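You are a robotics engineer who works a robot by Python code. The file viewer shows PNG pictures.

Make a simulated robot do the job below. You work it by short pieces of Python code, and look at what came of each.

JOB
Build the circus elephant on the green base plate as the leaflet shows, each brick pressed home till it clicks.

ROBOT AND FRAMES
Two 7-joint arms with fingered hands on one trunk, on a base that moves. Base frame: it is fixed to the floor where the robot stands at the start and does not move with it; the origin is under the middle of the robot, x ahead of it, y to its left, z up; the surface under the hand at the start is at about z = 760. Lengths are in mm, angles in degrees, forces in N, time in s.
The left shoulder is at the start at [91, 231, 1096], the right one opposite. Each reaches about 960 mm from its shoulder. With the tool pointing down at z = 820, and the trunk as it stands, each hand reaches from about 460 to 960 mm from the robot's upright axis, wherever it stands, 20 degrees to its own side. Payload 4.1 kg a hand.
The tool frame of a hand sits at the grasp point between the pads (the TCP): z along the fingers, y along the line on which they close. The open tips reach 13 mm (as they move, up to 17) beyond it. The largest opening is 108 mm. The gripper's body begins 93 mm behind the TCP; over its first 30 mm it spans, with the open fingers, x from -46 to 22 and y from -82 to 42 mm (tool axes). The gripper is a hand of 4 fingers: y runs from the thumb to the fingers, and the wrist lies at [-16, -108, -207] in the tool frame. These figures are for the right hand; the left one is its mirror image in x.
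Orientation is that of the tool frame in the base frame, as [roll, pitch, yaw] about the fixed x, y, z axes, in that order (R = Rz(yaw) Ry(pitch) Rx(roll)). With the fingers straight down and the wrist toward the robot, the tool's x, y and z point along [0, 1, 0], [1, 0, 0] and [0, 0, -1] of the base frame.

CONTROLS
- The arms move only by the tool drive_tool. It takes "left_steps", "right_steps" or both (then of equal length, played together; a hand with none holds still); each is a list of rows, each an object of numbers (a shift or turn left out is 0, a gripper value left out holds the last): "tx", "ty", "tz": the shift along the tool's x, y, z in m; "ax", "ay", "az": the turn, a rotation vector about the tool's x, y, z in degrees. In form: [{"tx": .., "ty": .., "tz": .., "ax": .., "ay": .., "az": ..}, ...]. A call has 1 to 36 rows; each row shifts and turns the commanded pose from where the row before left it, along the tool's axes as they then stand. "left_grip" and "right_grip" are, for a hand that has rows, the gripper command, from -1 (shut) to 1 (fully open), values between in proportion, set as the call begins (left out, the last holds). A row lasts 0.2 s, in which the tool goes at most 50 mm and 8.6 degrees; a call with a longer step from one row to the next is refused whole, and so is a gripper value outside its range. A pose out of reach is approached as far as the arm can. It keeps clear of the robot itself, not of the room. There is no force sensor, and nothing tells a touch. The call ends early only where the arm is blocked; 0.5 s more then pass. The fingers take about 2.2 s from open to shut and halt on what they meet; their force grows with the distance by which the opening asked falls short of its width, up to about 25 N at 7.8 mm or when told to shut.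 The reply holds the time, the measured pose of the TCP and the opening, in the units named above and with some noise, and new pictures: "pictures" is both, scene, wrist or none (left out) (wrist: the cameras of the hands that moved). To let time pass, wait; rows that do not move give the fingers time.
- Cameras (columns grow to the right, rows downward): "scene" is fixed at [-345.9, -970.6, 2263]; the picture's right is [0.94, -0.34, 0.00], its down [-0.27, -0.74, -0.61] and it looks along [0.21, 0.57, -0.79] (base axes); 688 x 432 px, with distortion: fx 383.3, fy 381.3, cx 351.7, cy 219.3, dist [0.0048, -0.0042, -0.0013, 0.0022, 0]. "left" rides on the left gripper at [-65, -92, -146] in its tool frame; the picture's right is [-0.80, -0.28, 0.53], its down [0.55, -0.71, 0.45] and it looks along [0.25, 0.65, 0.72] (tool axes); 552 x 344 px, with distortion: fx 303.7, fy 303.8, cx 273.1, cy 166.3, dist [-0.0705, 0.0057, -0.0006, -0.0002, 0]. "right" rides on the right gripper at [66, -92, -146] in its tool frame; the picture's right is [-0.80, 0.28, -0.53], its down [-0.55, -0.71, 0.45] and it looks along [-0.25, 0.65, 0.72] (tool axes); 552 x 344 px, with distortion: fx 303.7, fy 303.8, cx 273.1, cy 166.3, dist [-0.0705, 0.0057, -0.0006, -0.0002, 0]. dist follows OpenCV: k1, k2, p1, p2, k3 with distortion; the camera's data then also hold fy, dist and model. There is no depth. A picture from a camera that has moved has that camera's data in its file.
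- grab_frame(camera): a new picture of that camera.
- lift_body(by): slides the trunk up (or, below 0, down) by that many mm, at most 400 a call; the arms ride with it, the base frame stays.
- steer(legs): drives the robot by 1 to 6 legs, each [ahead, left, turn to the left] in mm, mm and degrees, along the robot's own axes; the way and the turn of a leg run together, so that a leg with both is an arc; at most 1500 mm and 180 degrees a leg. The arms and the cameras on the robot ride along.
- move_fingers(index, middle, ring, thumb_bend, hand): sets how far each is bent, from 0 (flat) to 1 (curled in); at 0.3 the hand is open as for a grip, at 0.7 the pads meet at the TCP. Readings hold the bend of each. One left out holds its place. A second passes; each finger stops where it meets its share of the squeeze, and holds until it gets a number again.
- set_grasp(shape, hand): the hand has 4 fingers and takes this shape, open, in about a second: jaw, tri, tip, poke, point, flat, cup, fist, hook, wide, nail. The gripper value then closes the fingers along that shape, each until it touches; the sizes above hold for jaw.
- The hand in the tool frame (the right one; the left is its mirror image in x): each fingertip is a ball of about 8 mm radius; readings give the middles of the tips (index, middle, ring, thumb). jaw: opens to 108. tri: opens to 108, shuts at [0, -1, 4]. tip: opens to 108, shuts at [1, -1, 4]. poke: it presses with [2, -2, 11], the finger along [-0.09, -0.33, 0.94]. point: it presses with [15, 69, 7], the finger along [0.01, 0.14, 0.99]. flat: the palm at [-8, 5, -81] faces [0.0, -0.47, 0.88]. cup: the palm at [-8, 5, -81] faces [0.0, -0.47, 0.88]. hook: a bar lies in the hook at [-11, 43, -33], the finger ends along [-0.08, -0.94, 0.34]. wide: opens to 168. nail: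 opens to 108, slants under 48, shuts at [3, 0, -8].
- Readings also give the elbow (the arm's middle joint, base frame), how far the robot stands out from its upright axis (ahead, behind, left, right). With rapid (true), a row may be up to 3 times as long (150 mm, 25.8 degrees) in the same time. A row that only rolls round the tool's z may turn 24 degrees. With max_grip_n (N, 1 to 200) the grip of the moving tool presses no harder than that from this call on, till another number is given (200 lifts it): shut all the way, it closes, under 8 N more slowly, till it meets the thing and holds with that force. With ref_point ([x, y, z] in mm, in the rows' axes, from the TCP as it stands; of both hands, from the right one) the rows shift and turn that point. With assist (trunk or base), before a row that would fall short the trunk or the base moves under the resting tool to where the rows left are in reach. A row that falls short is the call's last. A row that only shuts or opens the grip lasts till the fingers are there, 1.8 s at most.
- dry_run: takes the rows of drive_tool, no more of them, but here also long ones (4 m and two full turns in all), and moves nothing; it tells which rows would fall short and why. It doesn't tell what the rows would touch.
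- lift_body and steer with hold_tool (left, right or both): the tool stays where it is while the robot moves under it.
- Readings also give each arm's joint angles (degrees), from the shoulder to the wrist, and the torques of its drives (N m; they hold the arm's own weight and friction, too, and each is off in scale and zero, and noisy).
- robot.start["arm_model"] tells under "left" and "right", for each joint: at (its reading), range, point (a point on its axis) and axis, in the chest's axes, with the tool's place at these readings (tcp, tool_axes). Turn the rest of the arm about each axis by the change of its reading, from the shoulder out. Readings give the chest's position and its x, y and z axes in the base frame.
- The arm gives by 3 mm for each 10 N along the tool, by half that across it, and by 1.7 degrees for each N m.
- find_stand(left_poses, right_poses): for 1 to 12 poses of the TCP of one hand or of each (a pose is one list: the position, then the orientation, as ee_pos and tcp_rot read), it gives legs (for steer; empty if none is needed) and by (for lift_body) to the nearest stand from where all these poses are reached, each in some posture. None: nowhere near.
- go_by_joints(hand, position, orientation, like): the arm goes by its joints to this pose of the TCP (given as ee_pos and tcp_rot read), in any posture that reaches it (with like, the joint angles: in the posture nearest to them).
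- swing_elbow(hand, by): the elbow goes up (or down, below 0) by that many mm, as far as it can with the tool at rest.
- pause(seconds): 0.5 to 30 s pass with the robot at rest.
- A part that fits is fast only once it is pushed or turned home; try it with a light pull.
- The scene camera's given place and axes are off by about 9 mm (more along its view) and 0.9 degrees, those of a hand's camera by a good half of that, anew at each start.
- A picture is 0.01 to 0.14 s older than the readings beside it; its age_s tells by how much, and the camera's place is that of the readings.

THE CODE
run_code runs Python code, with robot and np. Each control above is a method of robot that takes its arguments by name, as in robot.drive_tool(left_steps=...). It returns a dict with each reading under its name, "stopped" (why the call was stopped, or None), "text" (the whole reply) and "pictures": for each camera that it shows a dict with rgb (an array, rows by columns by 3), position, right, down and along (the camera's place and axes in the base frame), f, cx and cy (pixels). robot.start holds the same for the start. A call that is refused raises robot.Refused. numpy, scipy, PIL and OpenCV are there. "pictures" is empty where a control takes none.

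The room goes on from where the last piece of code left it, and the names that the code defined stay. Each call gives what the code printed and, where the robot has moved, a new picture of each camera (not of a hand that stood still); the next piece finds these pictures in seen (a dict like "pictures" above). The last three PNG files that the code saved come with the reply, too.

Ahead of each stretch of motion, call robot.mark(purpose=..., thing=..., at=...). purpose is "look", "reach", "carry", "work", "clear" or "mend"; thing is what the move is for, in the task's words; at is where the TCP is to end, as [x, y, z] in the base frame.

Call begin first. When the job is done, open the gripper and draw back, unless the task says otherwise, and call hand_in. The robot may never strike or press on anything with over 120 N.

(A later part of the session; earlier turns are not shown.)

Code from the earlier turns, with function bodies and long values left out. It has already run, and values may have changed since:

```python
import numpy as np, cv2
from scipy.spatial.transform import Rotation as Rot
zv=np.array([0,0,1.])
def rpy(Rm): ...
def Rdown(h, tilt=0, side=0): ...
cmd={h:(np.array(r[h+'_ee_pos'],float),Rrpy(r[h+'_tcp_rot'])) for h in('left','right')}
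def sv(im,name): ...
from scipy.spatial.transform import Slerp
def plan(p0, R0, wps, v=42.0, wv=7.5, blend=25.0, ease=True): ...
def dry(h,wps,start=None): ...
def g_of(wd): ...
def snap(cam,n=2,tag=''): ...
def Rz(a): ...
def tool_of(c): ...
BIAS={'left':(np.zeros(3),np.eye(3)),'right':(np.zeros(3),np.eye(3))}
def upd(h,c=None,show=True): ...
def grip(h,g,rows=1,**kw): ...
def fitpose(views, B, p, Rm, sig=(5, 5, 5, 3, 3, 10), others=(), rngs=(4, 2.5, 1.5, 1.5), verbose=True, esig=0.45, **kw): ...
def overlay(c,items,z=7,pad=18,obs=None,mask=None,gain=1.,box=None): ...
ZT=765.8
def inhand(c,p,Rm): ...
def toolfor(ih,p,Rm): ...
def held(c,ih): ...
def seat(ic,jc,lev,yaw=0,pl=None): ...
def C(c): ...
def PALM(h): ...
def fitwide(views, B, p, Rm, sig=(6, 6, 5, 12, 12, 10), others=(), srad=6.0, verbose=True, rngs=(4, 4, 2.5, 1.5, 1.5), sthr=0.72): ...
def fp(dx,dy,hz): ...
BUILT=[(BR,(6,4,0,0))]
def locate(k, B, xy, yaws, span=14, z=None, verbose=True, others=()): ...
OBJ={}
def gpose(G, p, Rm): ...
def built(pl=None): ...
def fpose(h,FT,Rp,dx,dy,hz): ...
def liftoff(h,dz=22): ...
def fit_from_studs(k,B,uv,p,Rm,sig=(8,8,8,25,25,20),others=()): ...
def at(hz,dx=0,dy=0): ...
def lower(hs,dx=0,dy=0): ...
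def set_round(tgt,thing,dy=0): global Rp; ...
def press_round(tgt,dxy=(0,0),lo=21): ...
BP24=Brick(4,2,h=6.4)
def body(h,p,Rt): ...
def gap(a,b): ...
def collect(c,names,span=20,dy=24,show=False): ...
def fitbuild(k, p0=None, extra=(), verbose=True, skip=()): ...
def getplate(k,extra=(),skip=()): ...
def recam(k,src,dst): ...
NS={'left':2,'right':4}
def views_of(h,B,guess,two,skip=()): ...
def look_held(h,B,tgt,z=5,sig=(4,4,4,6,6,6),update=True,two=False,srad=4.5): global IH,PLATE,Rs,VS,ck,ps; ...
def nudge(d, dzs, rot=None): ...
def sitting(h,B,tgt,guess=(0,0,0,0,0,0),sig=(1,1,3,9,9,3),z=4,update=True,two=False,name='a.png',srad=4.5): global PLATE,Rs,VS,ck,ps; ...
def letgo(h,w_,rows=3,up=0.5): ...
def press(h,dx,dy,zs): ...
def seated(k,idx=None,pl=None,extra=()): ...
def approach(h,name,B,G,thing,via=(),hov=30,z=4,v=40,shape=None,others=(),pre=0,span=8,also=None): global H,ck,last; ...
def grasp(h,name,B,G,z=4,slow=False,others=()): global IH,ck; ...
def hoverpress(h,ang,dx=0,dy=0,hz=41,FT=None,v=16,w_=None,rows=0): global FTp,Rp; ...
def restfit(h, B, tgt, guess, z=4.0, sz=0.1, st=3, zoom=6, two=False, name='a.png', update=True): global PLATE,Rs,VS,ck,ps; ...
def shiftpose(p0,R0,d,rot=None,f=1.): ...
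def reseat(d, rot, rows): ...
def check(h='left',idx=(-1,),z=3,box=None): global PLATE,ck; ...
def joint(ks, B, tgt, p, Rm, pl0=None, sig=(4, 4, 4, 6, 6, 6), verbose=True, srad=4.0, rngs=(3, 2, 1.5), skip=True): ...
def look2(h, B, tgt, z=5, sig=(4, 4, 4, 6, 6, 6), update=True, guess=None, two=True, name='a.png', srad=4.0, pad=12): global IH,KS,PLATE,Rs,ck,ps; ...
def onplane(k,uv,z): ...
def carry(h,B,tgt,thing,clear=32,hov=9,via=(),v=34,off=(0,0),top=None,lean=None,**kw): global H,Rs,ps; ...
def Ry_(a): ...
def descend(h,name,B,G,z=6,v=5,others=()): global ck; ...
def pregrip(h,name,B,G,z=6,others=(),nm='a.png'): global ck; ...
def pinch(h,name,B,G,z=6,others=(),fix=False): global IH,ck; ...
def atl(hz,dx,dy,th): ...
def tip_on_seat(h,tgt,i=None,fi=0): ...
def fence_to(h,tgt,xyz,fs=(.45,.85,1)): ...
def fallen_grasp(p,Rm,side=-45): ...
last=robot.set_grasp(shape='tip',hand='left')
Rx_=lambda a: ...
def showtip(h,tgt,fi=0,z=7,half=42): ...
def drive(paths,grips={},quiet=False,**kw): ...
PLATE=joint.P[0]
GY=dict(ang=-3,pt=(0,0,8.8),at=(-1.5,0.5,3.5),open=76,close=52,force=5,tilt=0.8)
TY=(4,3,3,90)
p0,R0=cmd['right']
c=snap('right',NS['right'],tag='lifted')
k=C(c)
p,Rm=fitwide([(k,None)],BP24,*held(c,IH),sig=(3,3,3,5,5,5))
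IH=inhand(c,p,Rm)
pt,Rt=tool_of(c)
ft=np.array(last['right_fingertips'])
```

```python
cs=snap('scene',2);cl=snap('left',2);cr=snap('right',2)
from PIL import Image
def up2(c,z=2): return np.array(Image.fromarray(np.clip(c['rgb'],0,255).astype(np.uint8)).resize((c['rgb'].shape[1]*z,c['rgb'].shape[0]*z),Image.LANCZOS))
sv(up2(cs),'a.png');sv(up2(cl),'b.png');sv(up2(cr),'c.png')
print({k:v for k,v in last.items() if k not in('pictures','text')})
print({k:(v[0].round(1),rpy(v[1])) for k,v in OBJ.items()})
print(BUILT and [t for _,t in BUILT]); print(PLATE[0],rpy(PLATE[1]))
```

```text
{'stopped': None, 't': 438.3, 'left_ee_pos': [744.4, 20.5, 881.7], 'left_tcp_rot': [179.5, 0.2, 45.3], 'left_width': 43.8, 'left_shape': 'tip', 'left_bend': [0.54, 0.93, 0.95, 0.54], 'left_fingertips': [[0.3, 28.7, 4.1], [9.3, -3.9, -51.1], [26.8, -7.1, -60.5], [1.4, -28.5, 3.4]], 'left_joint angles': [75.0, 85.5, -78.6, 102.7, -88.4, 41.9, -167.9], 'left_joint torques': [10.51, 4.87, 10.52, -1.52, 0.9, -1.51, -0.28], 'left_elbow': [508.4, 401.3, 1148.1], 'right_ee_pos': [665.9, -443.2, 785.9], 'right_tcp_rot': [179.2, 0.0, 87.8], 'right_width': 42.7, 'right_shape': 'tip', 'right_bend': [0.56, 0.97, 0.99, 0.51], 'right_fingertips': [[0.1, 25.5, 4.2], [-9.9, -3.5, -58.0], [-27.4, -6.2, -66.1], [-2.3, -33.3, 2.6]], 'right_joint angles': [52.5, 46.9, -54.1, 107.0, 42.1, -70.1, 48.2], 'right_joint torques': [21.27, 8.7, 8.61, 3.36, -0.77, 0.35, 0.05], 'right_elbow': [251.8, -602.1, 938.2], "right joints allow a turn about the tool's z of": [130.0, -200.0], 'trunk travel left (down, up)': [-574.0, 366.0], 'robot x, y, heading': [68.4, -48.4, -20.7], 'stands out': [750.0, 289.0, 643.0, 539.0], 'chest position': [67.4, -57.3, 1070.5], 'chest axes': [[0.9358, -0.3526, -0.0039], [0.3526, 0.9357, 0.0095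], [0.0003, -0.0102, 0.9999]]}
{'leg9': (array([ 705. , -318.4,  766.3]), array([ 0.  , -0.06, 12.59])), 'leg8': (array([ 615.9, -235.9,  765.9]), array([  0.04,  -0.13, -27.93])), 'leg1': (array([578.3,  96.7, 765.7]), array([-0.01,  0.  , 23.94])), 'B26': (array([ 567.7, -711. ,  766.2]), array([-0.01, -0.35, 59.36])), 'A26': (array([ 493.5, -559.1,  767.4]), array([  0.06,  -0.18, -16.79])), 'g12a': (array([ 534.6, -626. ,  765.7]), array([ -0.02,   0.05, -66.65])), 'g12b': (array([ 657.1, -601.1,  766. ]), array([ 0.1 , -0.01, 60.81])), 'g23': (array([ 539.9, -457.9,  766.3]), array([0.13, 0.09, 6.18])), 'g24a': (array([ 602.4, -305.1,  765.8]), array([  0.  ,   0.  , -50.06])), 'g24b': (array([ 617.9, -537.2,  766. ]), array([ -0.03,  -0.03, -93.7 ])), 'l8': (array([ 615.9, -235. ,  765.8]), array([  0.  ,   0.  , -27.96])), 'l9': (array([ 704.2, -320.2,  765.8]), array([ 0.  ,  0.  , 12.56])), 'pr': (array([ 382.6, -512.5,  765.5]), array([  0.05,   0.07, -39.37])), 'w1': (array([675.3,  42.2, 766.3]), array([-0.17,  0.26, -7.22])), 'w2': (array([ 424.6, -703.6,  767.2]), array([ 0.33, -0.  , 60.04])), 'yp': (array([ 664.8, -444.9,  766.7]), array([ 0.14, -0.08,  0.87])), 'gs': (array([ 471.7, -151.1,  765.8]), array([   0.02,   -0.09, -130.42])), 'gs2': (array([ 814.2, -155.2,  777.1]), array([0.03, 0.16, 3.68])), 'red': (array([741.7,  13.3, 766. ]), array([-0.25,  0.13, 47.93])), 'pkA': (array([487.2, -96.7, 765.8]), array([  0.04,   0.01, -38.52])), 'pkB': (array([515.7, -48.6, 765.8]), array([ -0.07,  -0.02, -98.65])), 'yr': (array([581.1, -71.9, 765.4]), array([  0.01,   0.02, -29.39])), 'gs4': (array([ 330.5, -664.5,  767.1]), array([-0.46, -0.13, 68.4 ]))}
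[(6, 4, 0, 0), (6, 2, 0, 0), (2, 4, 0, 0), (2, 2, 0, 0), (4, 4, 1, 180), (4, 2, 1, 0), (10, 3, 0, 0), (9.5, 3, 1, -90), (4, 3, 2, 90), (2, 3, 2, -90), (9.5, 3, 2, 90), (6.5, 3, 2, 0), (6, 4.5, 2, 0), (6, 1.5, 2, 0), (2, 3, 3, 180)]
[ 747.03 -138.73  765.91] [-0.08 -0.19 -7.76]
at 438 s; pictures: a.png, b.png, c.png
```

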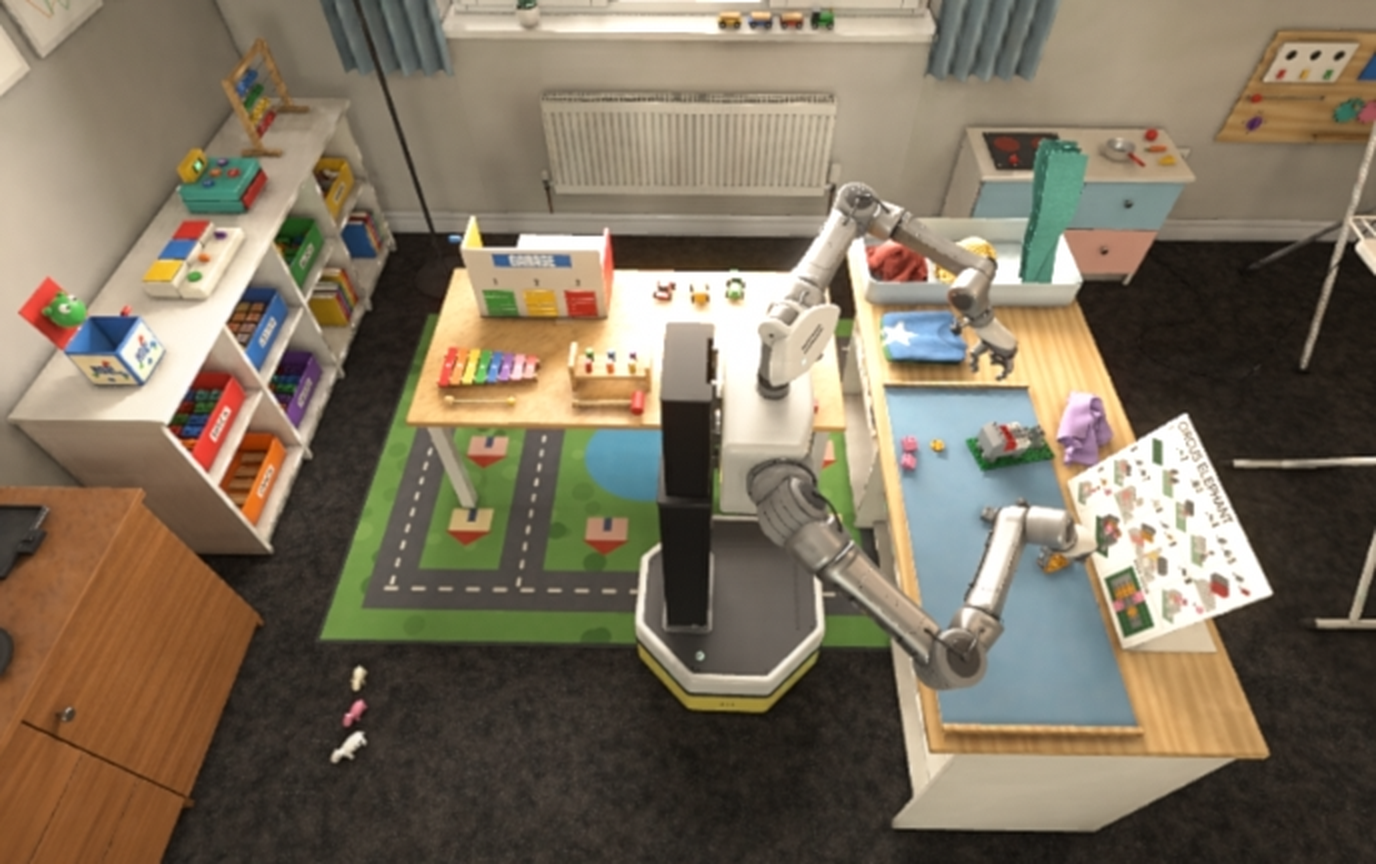

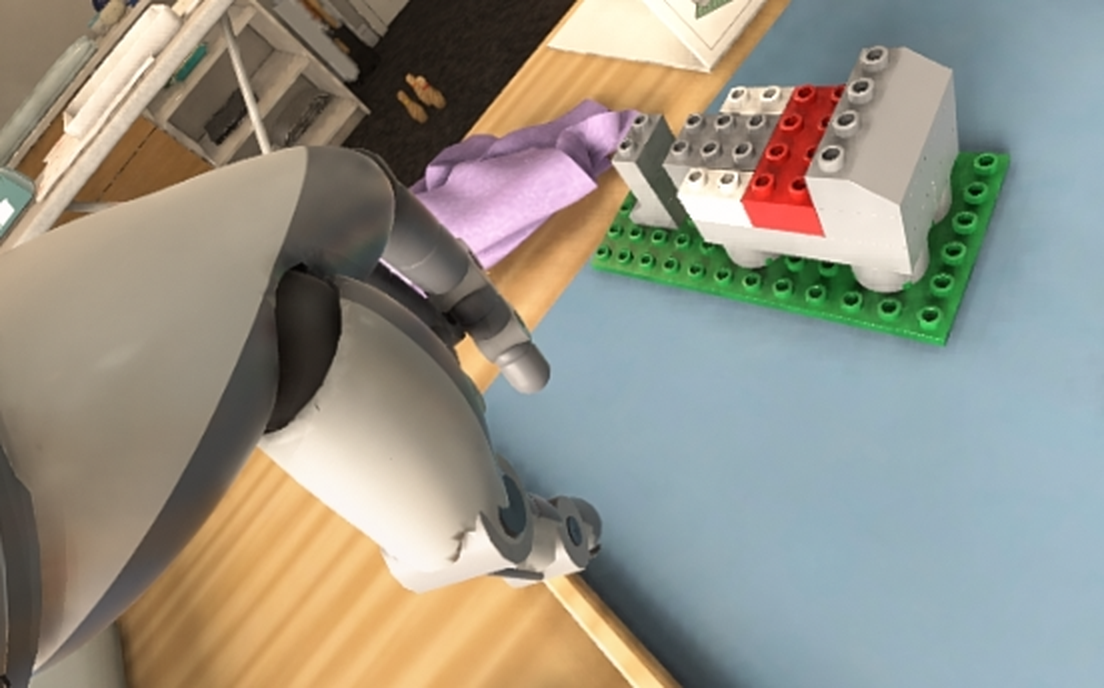

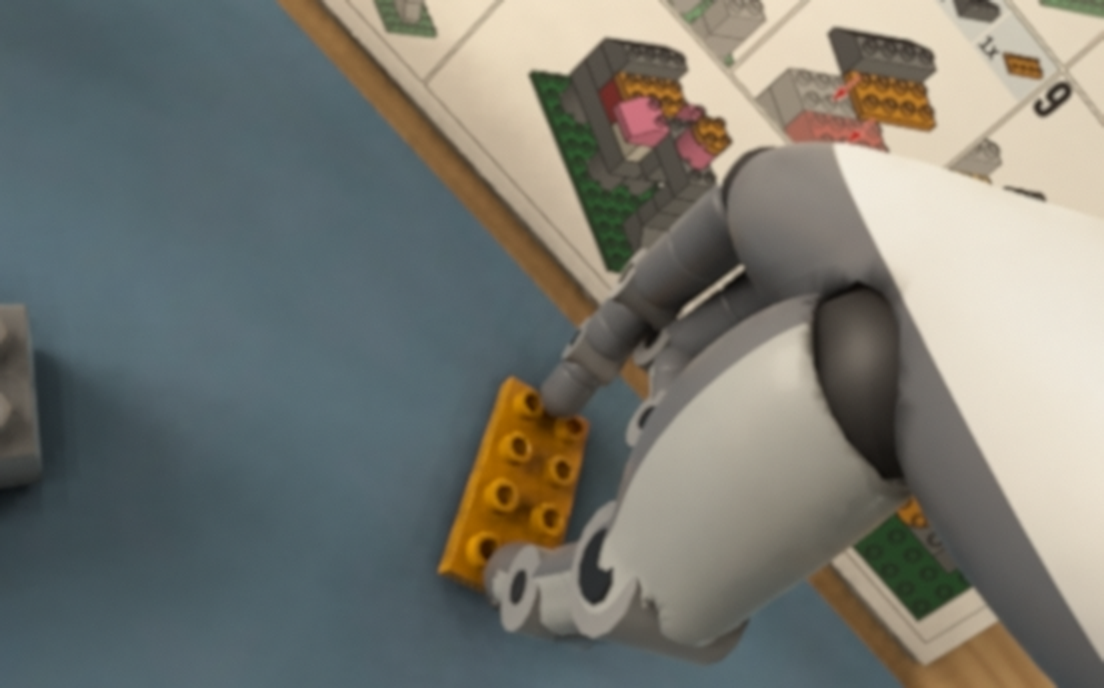

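```python
upd('right',cr);k=C(cr)
OBJ['yp']=locate(k,BP24,np.array([662.9,-443.2,765.8]),1.3+np.arange(-6,6.1,2),span=5)
print(OBJ['yp'][0],rpy(OBJ['yp'][1]))
sv(overlay(k,[(BP24,*OBJ['yp'])],z=5,obs=fitpose.obs[0],pad=20),'a.png')
GN=dict(ang=90,pt=(0,0,3),at=(1.5,0,0),open=42,close=0,force=5)
pg,Rg=gpose(GN,*OBJ['yp']);print(pg,rpy(Rg))
p1,R1=seat(6.5,3,3,-90);p2,R2=gpose(GN,p1+zv*4,R1);print(p2,rpy(R2))
dry('right',[(pg+zv*40,Rg),(pg,Rg),(pg+zv*100,Rg),(p2+zv*30,R2),(p2,R2),(p2+zv*30,R2),(p2+zv*30,Rdown(82)),(p2,Rdown(82))])
```

```text
true right [ 664.79 -441.72  786.99] [179.21  -0.1   88.05] bias [0.05 1.09 1.15] [-0.15 -0.02  0.35]
 coarse 0.46 662.9 -443.2 1.3
 fit p [ 662.43 -442.93  766.97] rpy [-0.1  -0.26  1.16] sd [0.18 0.15 0.32 0.18 0.18 0.14] edges 85 med 0.20 studs 6 rms 0.12
[ 662.43 -442.93  766.97] [-0.1  -0.26  1.16]
[ 663.92 -442.9   769.98] [-179.9     0.26 -178.84]
[ 754.54 -141.18  836.94] [179.81   0.08  82.24]
17 every row is in reach
at 438 s; pictures: scene, a.png
```

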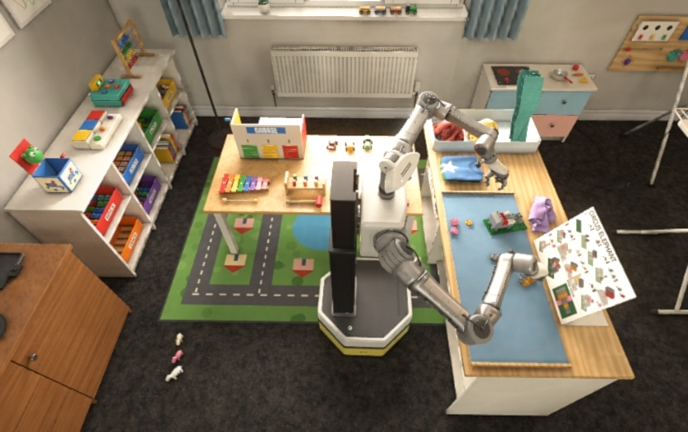

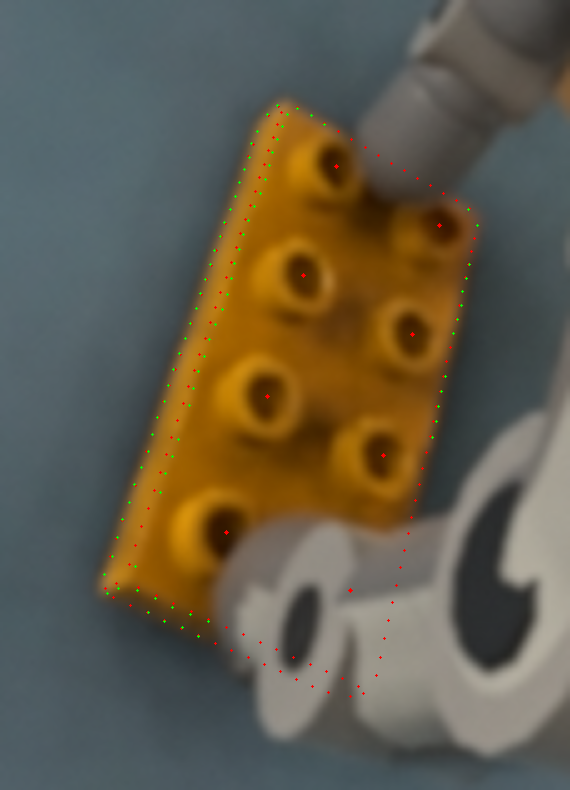

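```python
H='right';h='right'
pg,Rg=gpose(GN,*OBJ['yp'])
robot.mark(purpose='mend',thing='yellow 2x4 plate',at=pg.tolist())
p0,R0=cmd[h];b,Bb=BIAS[h]
pa=plan(p0,R0,[(p0+zv*9,R0),(pg+zv*30-b,Bb.T@Rg)],v=14,wv=8,blend=4)
drive({h:pa})
last=robot.set_grasp(shape='nail',hand=h)
r=grip(h,g_of(42),max_grip_n=5)
c=snap(h,NS[h],tag='nail');upd(h,c);k=C(c)
OBJ['yp']=locate(k,BP24,OBJ['yp'][0],1.2+np.arange(-6,6.1,2),span=6)
print(last['right_bend'],last['right_elbow'])
sv(overlay(k,[(BP24,*OBJ['yp'])],z=4,obs=fitpose.obs[0],pad=60),'a.png')
```

```text
right t=441.5 pos [ 665.  -445.3  798.6] rot [179.9, 0.4, -178.9] err [ 1.13 -1.31 -0.23] aerr [0.05, -0.16, 0.29] w 47.6 q [67.9, 39.2, -50.2, 69.2, 107.3, -87.6, -71.9] stopped None
 grip right 444.5 w 42.3 [[0.8, 27.0, -8.4], [-9.4, -4.2, -50.7], [-26.0, -7.9, -59.4], [-1.1, -29.5, -8.7]] None
 true right [ 664.35 -443.85  797.47] [ 179.95    0.25 -178.83] bias [ 0.48  0.15 -1.36] [-0.   -0.01  0.36]
 coarse 0.55 661.4335299580397 -442.4347962631821 1.2
 fit p [ 661.08 -442.93  766.29] rpy [ 0.05 -0.1   0.87] sd [0.11 0.17 0.3  0.18 0.18 0.14] edges 90 med 0.19 studs 7 rms 0.06
[0.62, 0.93, 0.95, 0.3] [339.9, -561.7, 1000.9]
at 445 s; pictures: scene, right, a.png
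```

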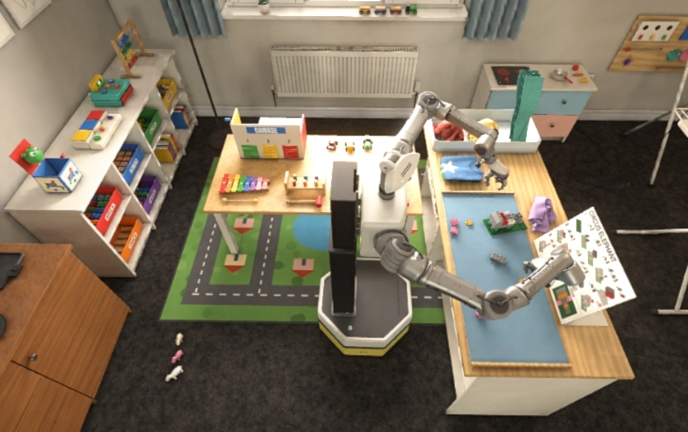

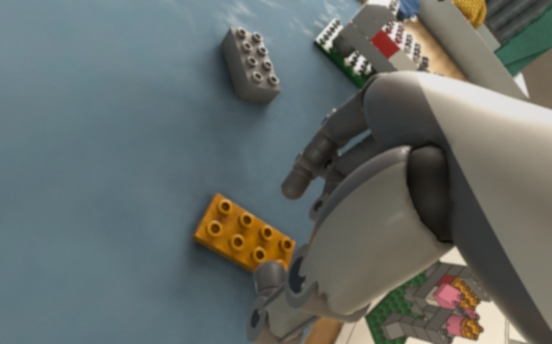

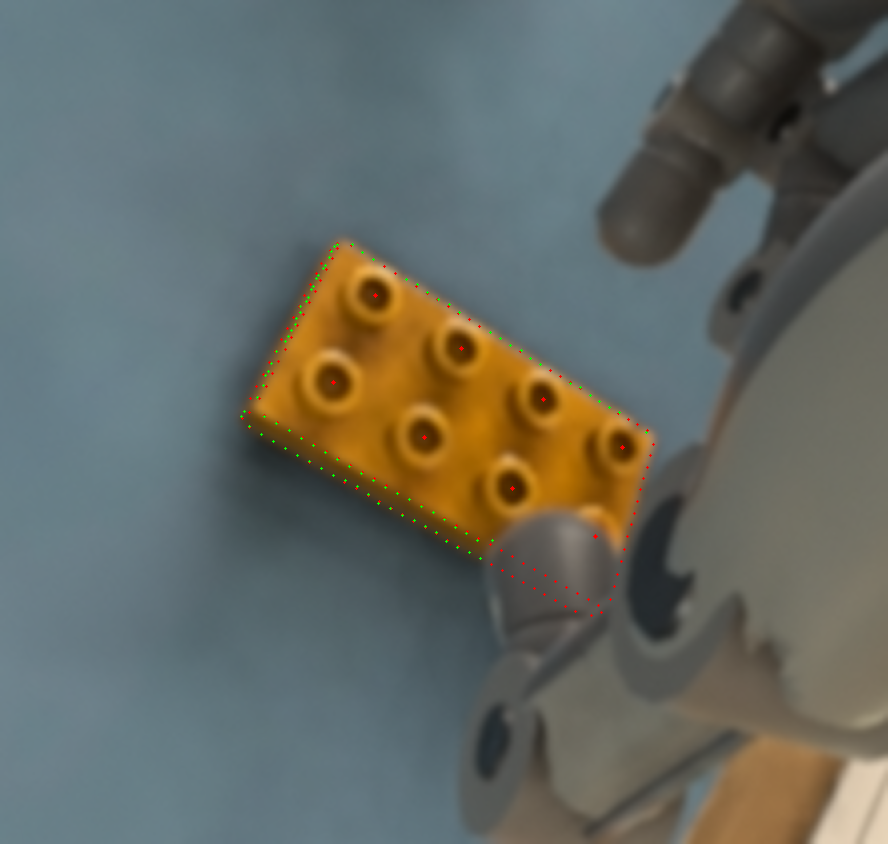

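```python
GN=dict(ang=90,pt=(0,0,0),at=(-0.15,-1.25,0),open=42,close=0,force=5)
OBJ['yp']=(np.r_[OBJ['yp'][0][:2]+[0.2,0],ZT],Rz(1.0))
pg,Rg=gpose(GN,*OBJ['yp']);b,Bb=BIAS[h];b=np.array([b[0],b[1],-0.3])
pa=[(pg+zv*z-b,Bb.T@Rg) for z in(24,15,9,5,2.5,0.5,-0.5)]
drive({h:pa})
c=snap(h,NS[h],tag='nail down');pt,Rt=tool_of(c);print(pt,rpy(Rt),pt-cmd[h][0],last['right_fingertips'],last['right_joint torques']);k=C(c)
p,Rm=fitwide([(k,None)],BP24,*OBJ['yp'],sig=(3,3,.8,.25,.25,3),srad=4)
ft=np.array(last[h+'_fingertips']);print('tips on brick',((ft@Rt.T+pt-p)@Rm).round(1).tolist())
sv(overlay(k,[(BP24,p,Rm)],z=5,obs=fitpose.obs[0],pad=40),'a.png')
```

```text
right t=446.1 pos [ 661.6 -441.2  767.6] rot [180.0, 0.2, -179.2] err [0.97 0.63 2.  ] aerr [0.0, -0.21, 0.16] w 43.3 q [65.9, 38.5, -51.8, 68.9, 106.3, -85.1, -73.4] stopped None
[ 661.17 -439.81  768.06] [ 179.92    0.36 -179.05] [0.53 2.01 2.46] [[0.6, 28.3, -7.6], [-9.4, -4.2, -50.7], [-26.0, -7.9, -59.4], [-1.1, -29.5, -8.7]] [24.1, 8.18, 6.84, 1.74, -0.37, 0.04, -0.1]
 fit p [ 661.44 -441.67  766.98] rpy [0.17 0.05 0.86] sd [0.14 0.2  0.29 0.21 0.21 0.18] edges 62 med 0.21 studs 6 rms 0.12
tips on brick [[-1.0, 30.2, 8.6], [8.8, -2.2, 51.8], [25.3, -5.9, 60.7], [0.8, -27.6, 9.8]]
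at 446 s; pictures: scene, right, a.png
```

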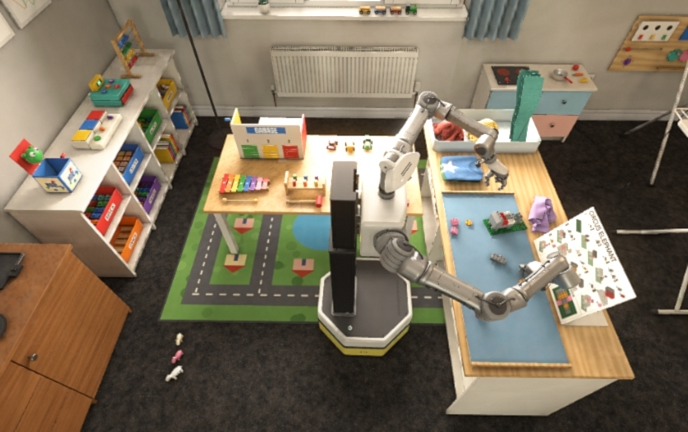

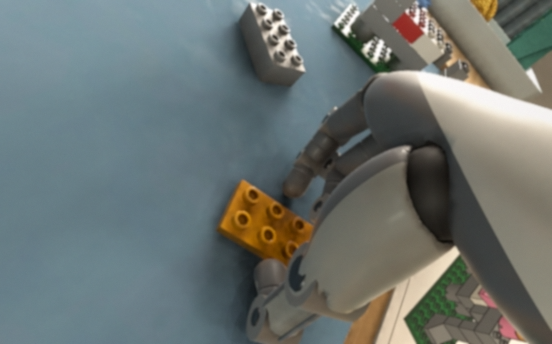

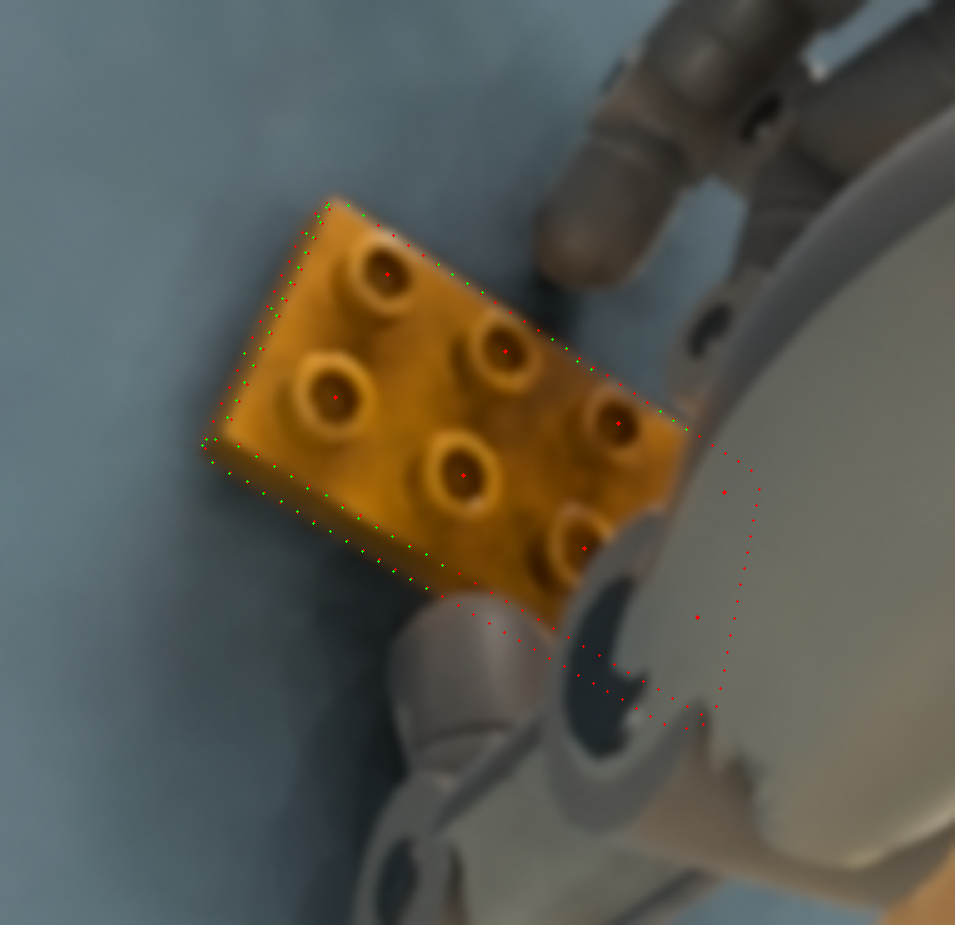

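```python
r=grip(h,-1,max_grip_n=5)
c=snap(h,NS[h],tag='nail shut');pt,Rt=tool_of(c);print(pt,rpy(Rt),pt-cmd[h][0],last['right_fingertips'],last['right_width']);k=C(c)
p,Rm=fitwide([(k,None)],BP24,p,Rm,sig=(4,4,2,5,5,8),srad=4)
ft=np.array(last[h+'_fingertips']);print('tips on brick',((ft@Rt.T+pt-p)@Rm).round(1).tolist())
sv(overlay(k,[(BP24,p,Rm)],z=5,obs=fitpose.obs[0],pad=40),'a.png')
```

```text
grip right 446.8 w 33.5 [[1.1, 25.9, -7.5], [-9.4, -4.2, -50.7], [-26.0, -7.9, -59.4], [-0.4, -23.5, -9.2]] None
[ 662.39 -438.84  768.39] [ 179.61    0.41 -178.98] [1.76 2.99 2.79] [[1.1, 25.9, -7.5], [-9.4, -4.2, -50.7], [-26.0, -7.9, -59.4], [-0.4, -23.5, -9.2]] 33.5
 fit p [ 662.92 -439.85  767.18] rpy [ 0.2  -7.95  0.05] sd [0.43 1.2  1.8  2.23 1.08 0.58] edges 49 med 0.12 studs 0 rms 0.00
tips on brick [[-0.9, 26.9, 9.0], [15.7, -3.2, 50.3], [33.3, -6.7, 56.7], [1.6, -22.5, 10.2]]
at 447 s; pictures: scene, right, a.png
```

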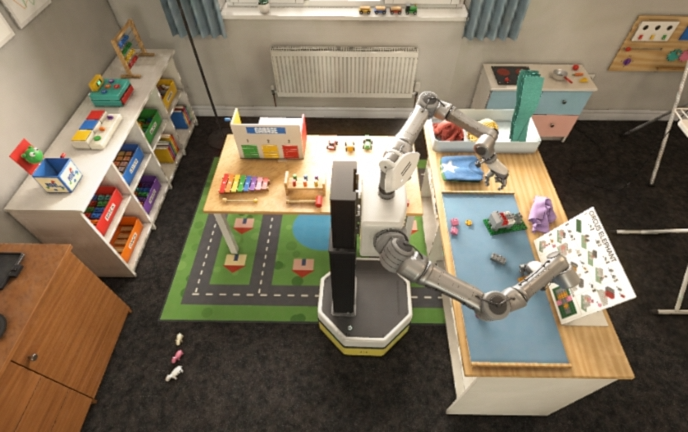

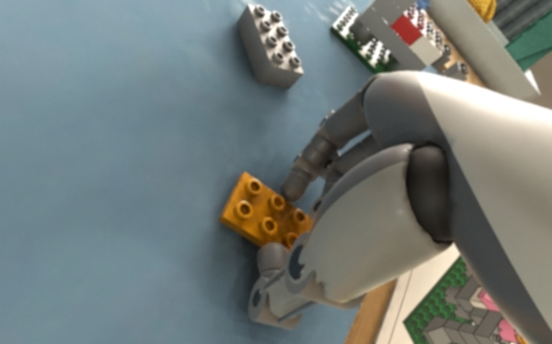

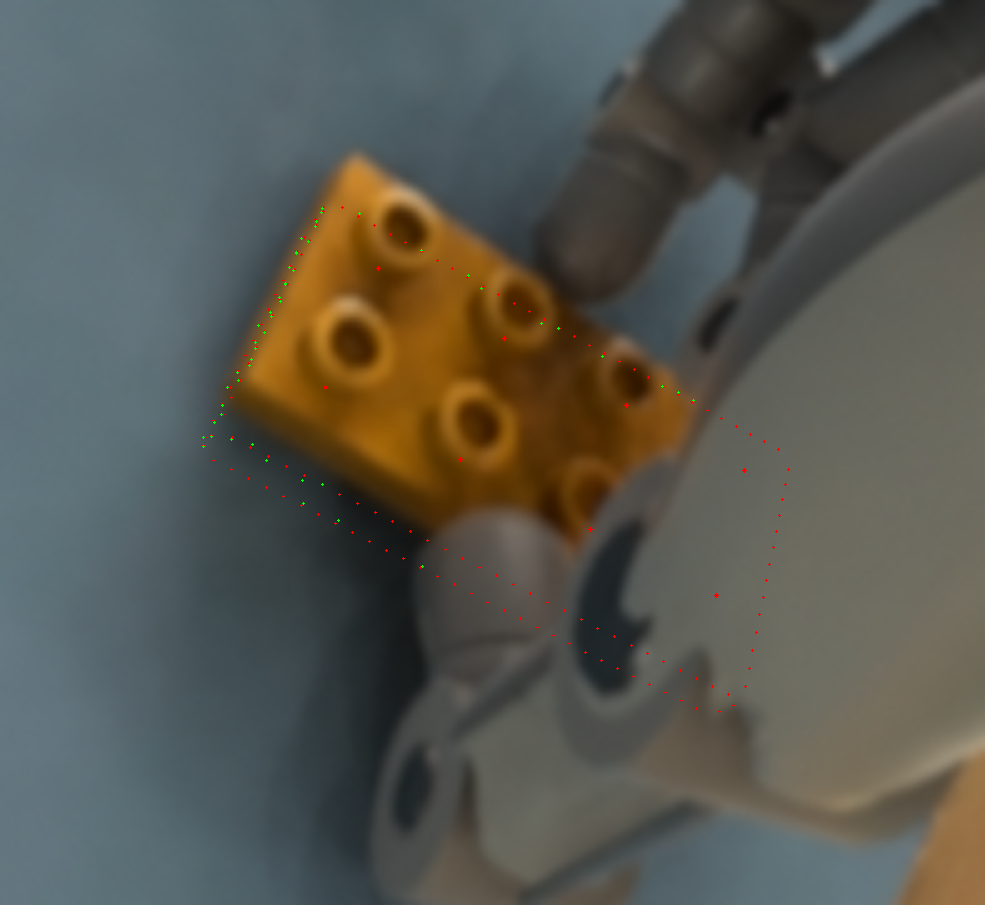

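```python
p,Rm=locate(k,BP24,np.array([662,-437.5,ZT]),np.arange(-8,8.1,2),span=6,z=ZT+1)
p,Rm=fitwide([(k,None)],BP24,p,Rm,sig=(4,4,2,5,5,8),srad=4)
print('tips on brick',((ft@Rt.T+pt-p)@Rm).round(1).tolist());IH=inhand(c,p,Rm)
sv(overlay(k,[(BP24,p,Rm)],z=4,obs=fitpose.obs[0],pad=30),'a.png')
robot.mark(purpose='carry',thing='yellow 2x4 plate',at=p2.tolist())
p0,R0=cmd[h]
drive({h:[(p0+zv*z,R0) for z in(4,11,19)]})
c=snap(h,NS[h],tag='nail up');pt,Rt=tool_of(c);print(pt,rpy(Rt),pt-cmd[h][0],last['right_fingertips'],last['right_width']);k=C(c)
p,Rm=fitwide([(k,None)],BP24,*held(c,IH),sig=(4,4,4,8,8,8),srad=5)
ft=np.array(last[h+'_fingertips']);print('tips on brick',((ft@Rt.T+pt-p)@Rm).round(1).tolist())
sv(overlay(k,[(BP24,p,Rm)],z=4,obs=fitpose.obs[0],pad=30),'b.png')
```

```text
coarse 0.37 662.0 -435.5 0.0
 fit p [ 661.83 -435.89  767.15] rpy [-0.05 -0.1   0.02] sd [0.13 0.23 0.32 0.18 0.18 0.19] edges 63 med 0.20 studs 5 rms 0.08
 fit p [ 661.81 -436.15  767.43] rpy [-0.62 -0.5  -0.14] sd [0.18 0.31 0.4  0.46 0.4  0.22] edges 63 med 0.19 studs 5 rms 0.07
tips on brick [[-1.0, 23.0, 8.9], [10.2, -7.6, 51.5], [26.9, -11.1, 60.1], [1.5, -26.3, 9.7]]
right t=448.2 pos [ 661.6 -442.6  783.9] rot [-179.9, 0.3, -179.1] err [ 0.97 -0.77 -0.7 ] aerr [-0.1, -0.31, 0.26] w 24.6 q [66.8, 39.2, -51.1, 70.0, 106.8, -86.1, -72.1] stopped None
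[ 661.67 -441.22  784.03] [-179.98    0.38 -178.95] [ 1.04  0.6  -0.57] [[1.0, 22.9, -6.7], [-10.2, -4.0, -58.6], [-27.2, -6.7, -67.2], [1.1, -18.5, -8.7]] 24.6
 fit p [ 661.74 -437.33  780.1 ] rpy [-2.46 -8.39  0.38] sd [0.17 0.44 0.66 0.5  0.57 0.33] edges 65 med 0.13 studs 3 rms 0.10
tips on brick [[0.2, 18.5, 11.5], [18.8, -10.3, 60.1], [36.8, -13.1, 66.1], [0.8, -22.9, 11.7]]
at 448 s; pictures: scene, right, a.png, b.png
```

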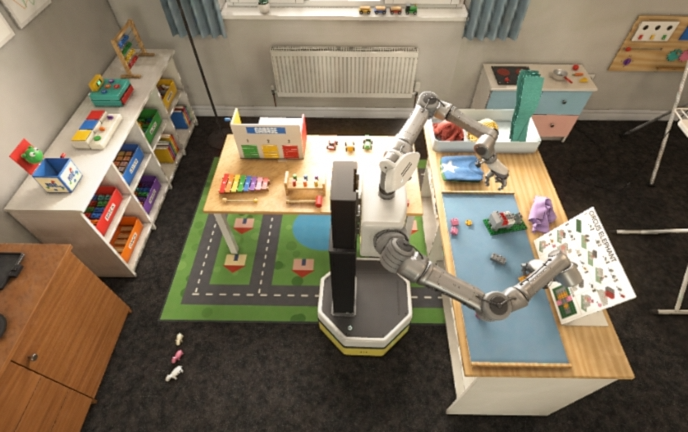

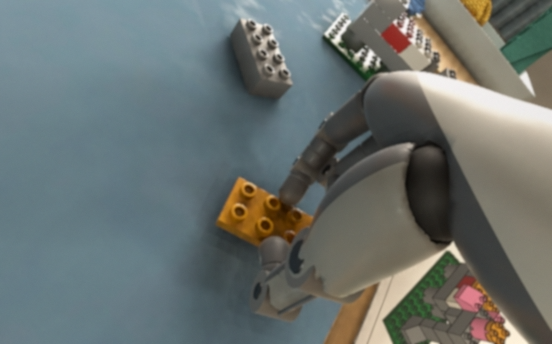

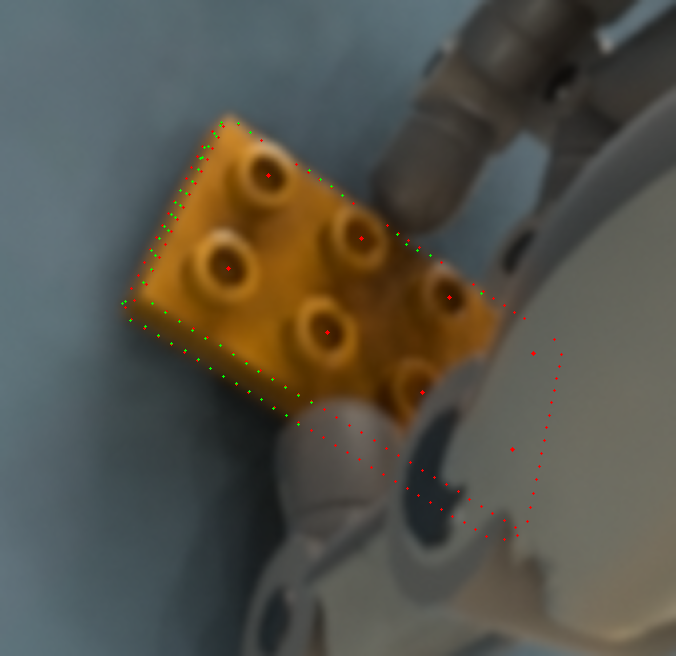

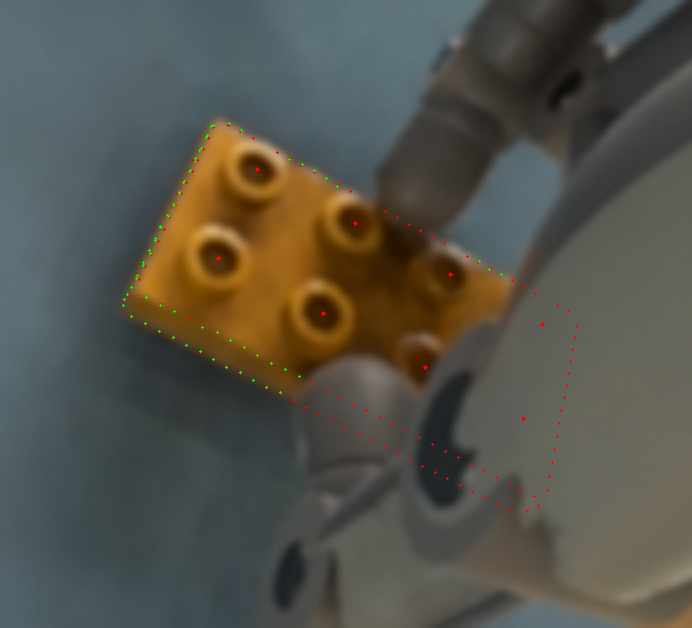

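```python
IH=inhand(c,p,Rm);print(IH[0],rpy(IH[1]))
last=robot.pause(seconds=1.0)
c=snap(h,NS[h],tag='nail up2');pt,Rt=tool_of(c);print(pt,rpy(Rt),pt-cmd[h][0],last['right_fingertips'],last['right_width']);k=C(c)
p,Rm=fitwide([(k,None)],BP24,*held(c,IH),sig=(4,4,4,8,8,8),srad=5)
ft=np.array(last[h+'_fingertips']);print('tips on brick',((ft@Rt.T+pt-p)@Rm).round(1).tolist())
ih=inhand(c,p,Rm);print(ih[0],rpy(ih[1]))
sv(overlay(k,[(BP24,p,Rm)],z=6,obs=fitpose.obs[0],pad=30,gain=1.4),'b.png')
```

```text
[-0.11  3.89  3.93] [ 177.55    8.01 -179.33]
[ 662.78 -440.67  782.64] [ 179.94    0.29 -178.97] [ 2.14  1.16 -1.96] [[0.7, 22.9, -8.2], [-10.3, -2.8, -61.2], [-27.0, -5.7, -68.3], [1.2, -17.9, -7.9]] 23.8
 fit p [ 662.59 -437.42  779.47] rpy [-0.72 -8.86  0.57] sd [0.16 0.42 0.65 0.51 0.56 0.32] edges 65 med 0.13 studs 3 rms 0.09
tips on brick [[1.0, 19.5, 11.6], [20.0, -6.8, 62.0], [37.5, -9.6, 66.4], [0.8, -21.3, 10.8]]
[0.14 3.24 3.16] [ 179.22    8.58 -179.55]
at 449 s; pictures: scene, b.png
```

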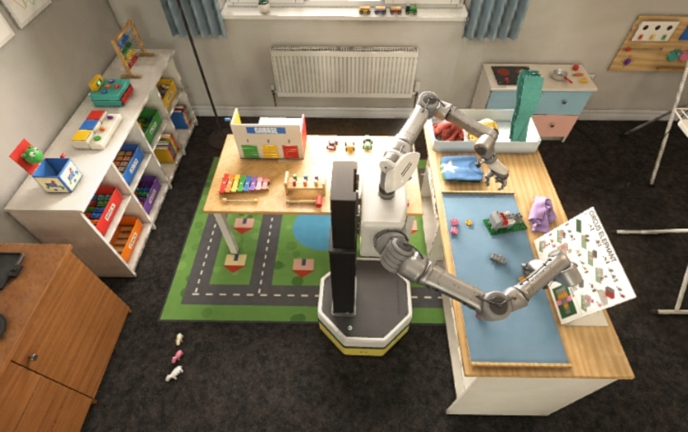

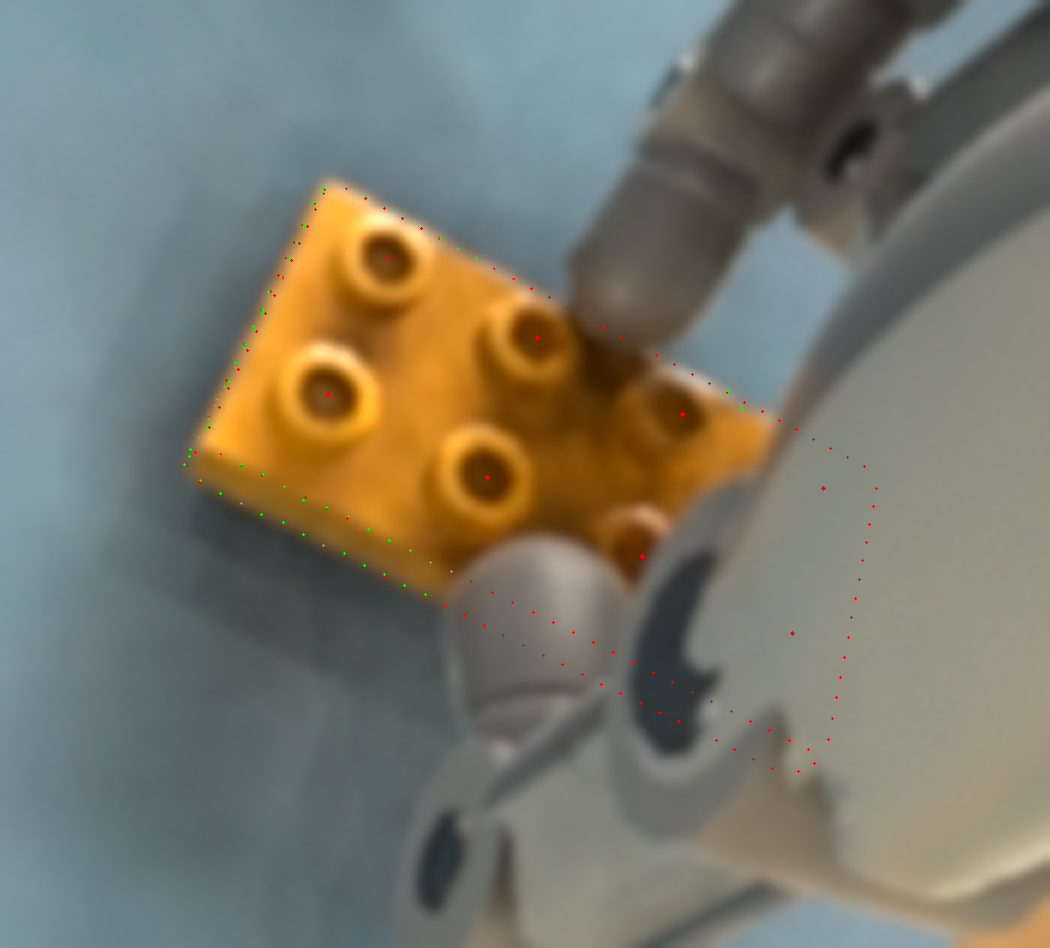

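```python
IH=inhand(c,p,Rm);upd(h,c);BIAS[h]=(np.array([1.,0.5,-1.]),BIAS[h][1])
TP=(6.5,3,3,-90);TY=(4,3,3,-90)
ps,Rs=seat(*TP);pt,Rt=toolfor(IH,ps+zv*13,Rs);p0,R0=cmd[h];b,Bb=BIAS[h]
robot.mark(purpose='carry',thing='yellow 2x4 plate',at=toolfor(IH,ps+zv*4,Rs)[0].tolist())
sl=Slerp([0,1],Rot.from_matrix([R0,Bb.T@Rt]))
wps=[(p0+[3,10,14],R0),(np.array([722,-255,pt[2]+10]),sl(.7).as_matrix()),(pt+zv*10-b,Bb.T@Rt),(pt-b,Bb.T@Rt)]
pa=plan(p0,R0,wps,v=26,wv=6.5,blend=14);print(len(pa))
drive({h:pa})
d=look2(h,BP24,TP)
```

```text
true right [ 662.78 -440.67  782.64] [ 179.94    0.29 -178.97] bias [ 2.14  1.16 -1.96] [ 0.06 -0.3   0.39]
18
right t=453.2 pos [ 750.9 -138.9  844.8] rot [179.1, -8.3, 82.8] err [ 0.49  1.48 -2.18] aerr [-0.11, -0.12, 0.37] w 23.8 q [73.5, 15.2, -65.7, 90.5, 39.2, -78.7, 76.1] stopped None
 plate[right] [ 747.97 -136.37  766.83] [ 0.19 -0.   -6.96] studs 19 rms 0.23
 plate[left] [ 747.03 -138.7   765.92] [-0.12 -0.22 -7.77] studs 28 rms 0.11
  joint: sd [0.14 0.1  0.17 0.22 0.36 0.15] studs [5, 4] edges [65, 75] rms 0.15
  off seat [ 0.21 -1.08  9.42] turn [ 0.4  -1.9  -0.07]
  in hand [-0.07  3.99  4.82] [179.3    9.79 179.72]
  tips on seat [[1.3, 17.6, 22.8], [0.6, -23.2, 21.8]] w 23.8 give [-0.8   2.13 -0.9 ]
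at 453 s; pictures: scene, right, a.png
```

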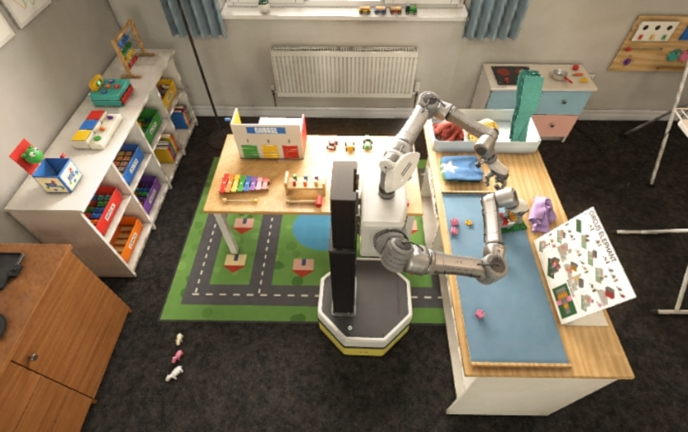

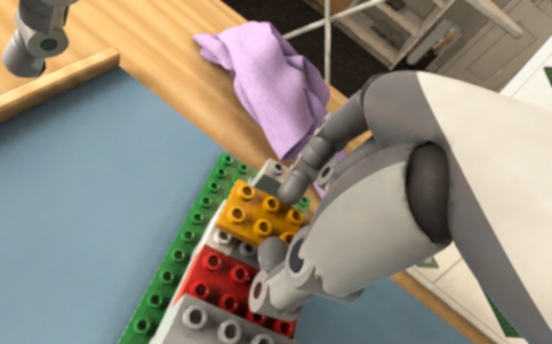

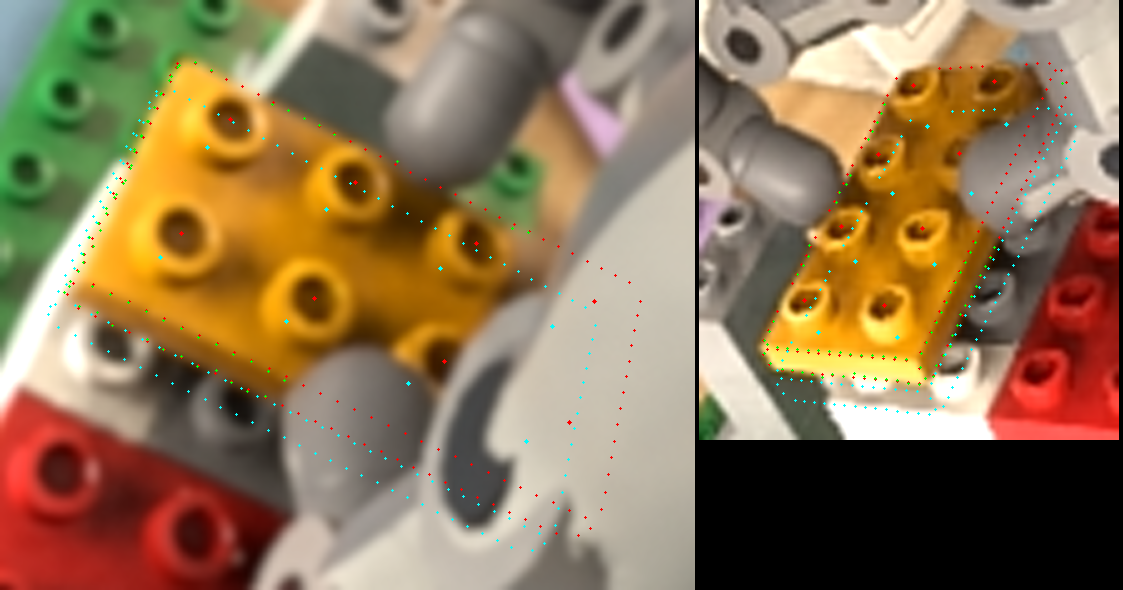

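```python
reseat(d[:3],[0.4,-1.9,0],[(.7,-3),(1,-5),(1,-5.8)])
letgo(h,40,rows=4,up=0.5)
d=look2(h,BP24,TP,guess=[0,0,4,0,0,0])
print(last['right_fingertips'])
```

```text
Traceback (most recent call last):
  File "code225", line 1, in <module>
    reseat(d[:3],[0.4,-1.9,0],[(.7,-3),(1,-5),(1,-5.8)])
    ~~~~~~^^^^^^^^^^^^^^^^^^^^^^^^^^^^^^^^^^^^^^^^^^^^^^
  File "code117", line 13, in reseat
    p,Rm=shiftpose(p0,R0,d,rot,f);pa.append((p+zv*z,Rm))
         ~~~~~~~~~^^^^^^^^^^^^^^^
  File "code117", line 5, in shiftpose
    sh=-Rs@np.array([d[0],d[1],0.])*f;Rn=R0
           ~~~~~~~~^^^^^^^^^^^^^^^^
ValueError: setting an array element with a sequence. The requested array has an inhomogeneous shape after 1 dimensions. The detected shape was (3,) + inhomogeneous part.
at 453 s; pictures: none, as the robot has not moved
```

```python
print(d)
reseat(d[0],[0.4,-1.9,0],[(.7,-3),(1,-5),(1,-5.8)])
letgo(h,40,rows=4,up=0.5)
d=look2(h,BP24,TP,guess=[0,0,4,0,0,0])
print(last['right_fingertips'])
```

```text
(array([ 0.21, -1.08,  9.42]), array([ 0.4 , -1.9 , -0.07]))
right t=454.0 pos [ 751.  -140.2  840.6] rot [179.7, -10.3, 82.7] err [-0.51  0.26 -0.59] aerr [0.02, 0.04, 0.36] w 25.5 q [72.4, 15.6, -64.9, 90.3, 39.6, -77.1, 76.0] stopped None
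 plate[right] [ 744.85 -137.03  767.42] [ 0.2   0.18 -7.26] studs 16 rms 0.18
 plate[left] [ 745.02 -138.84  765.93] [-0.15 -0.2  -7.94] studs 29 rms 0.13
  joint: sd [0.13 0.09 0.15 0.2  0.31 0.15] studs [6, 6] edges [70, 82] rms 0.20
  off seat [1.43 1.18 4.11] turn [0.35 0.84 1.3 ]
  tips on seat [[2.7, 26.7, 16.8], [3.7, -29.5, 16.3]] w 39.1 give [-0.47 -2.23  0.73]
[[0.6, 28.2, -7.4], [-10.3, -3.7, -51.5], [-27.4, -7.9, -60.1], [-0.5, -28.0, -7.6]]
at 456 s; pictures: scene, right, a.png
```

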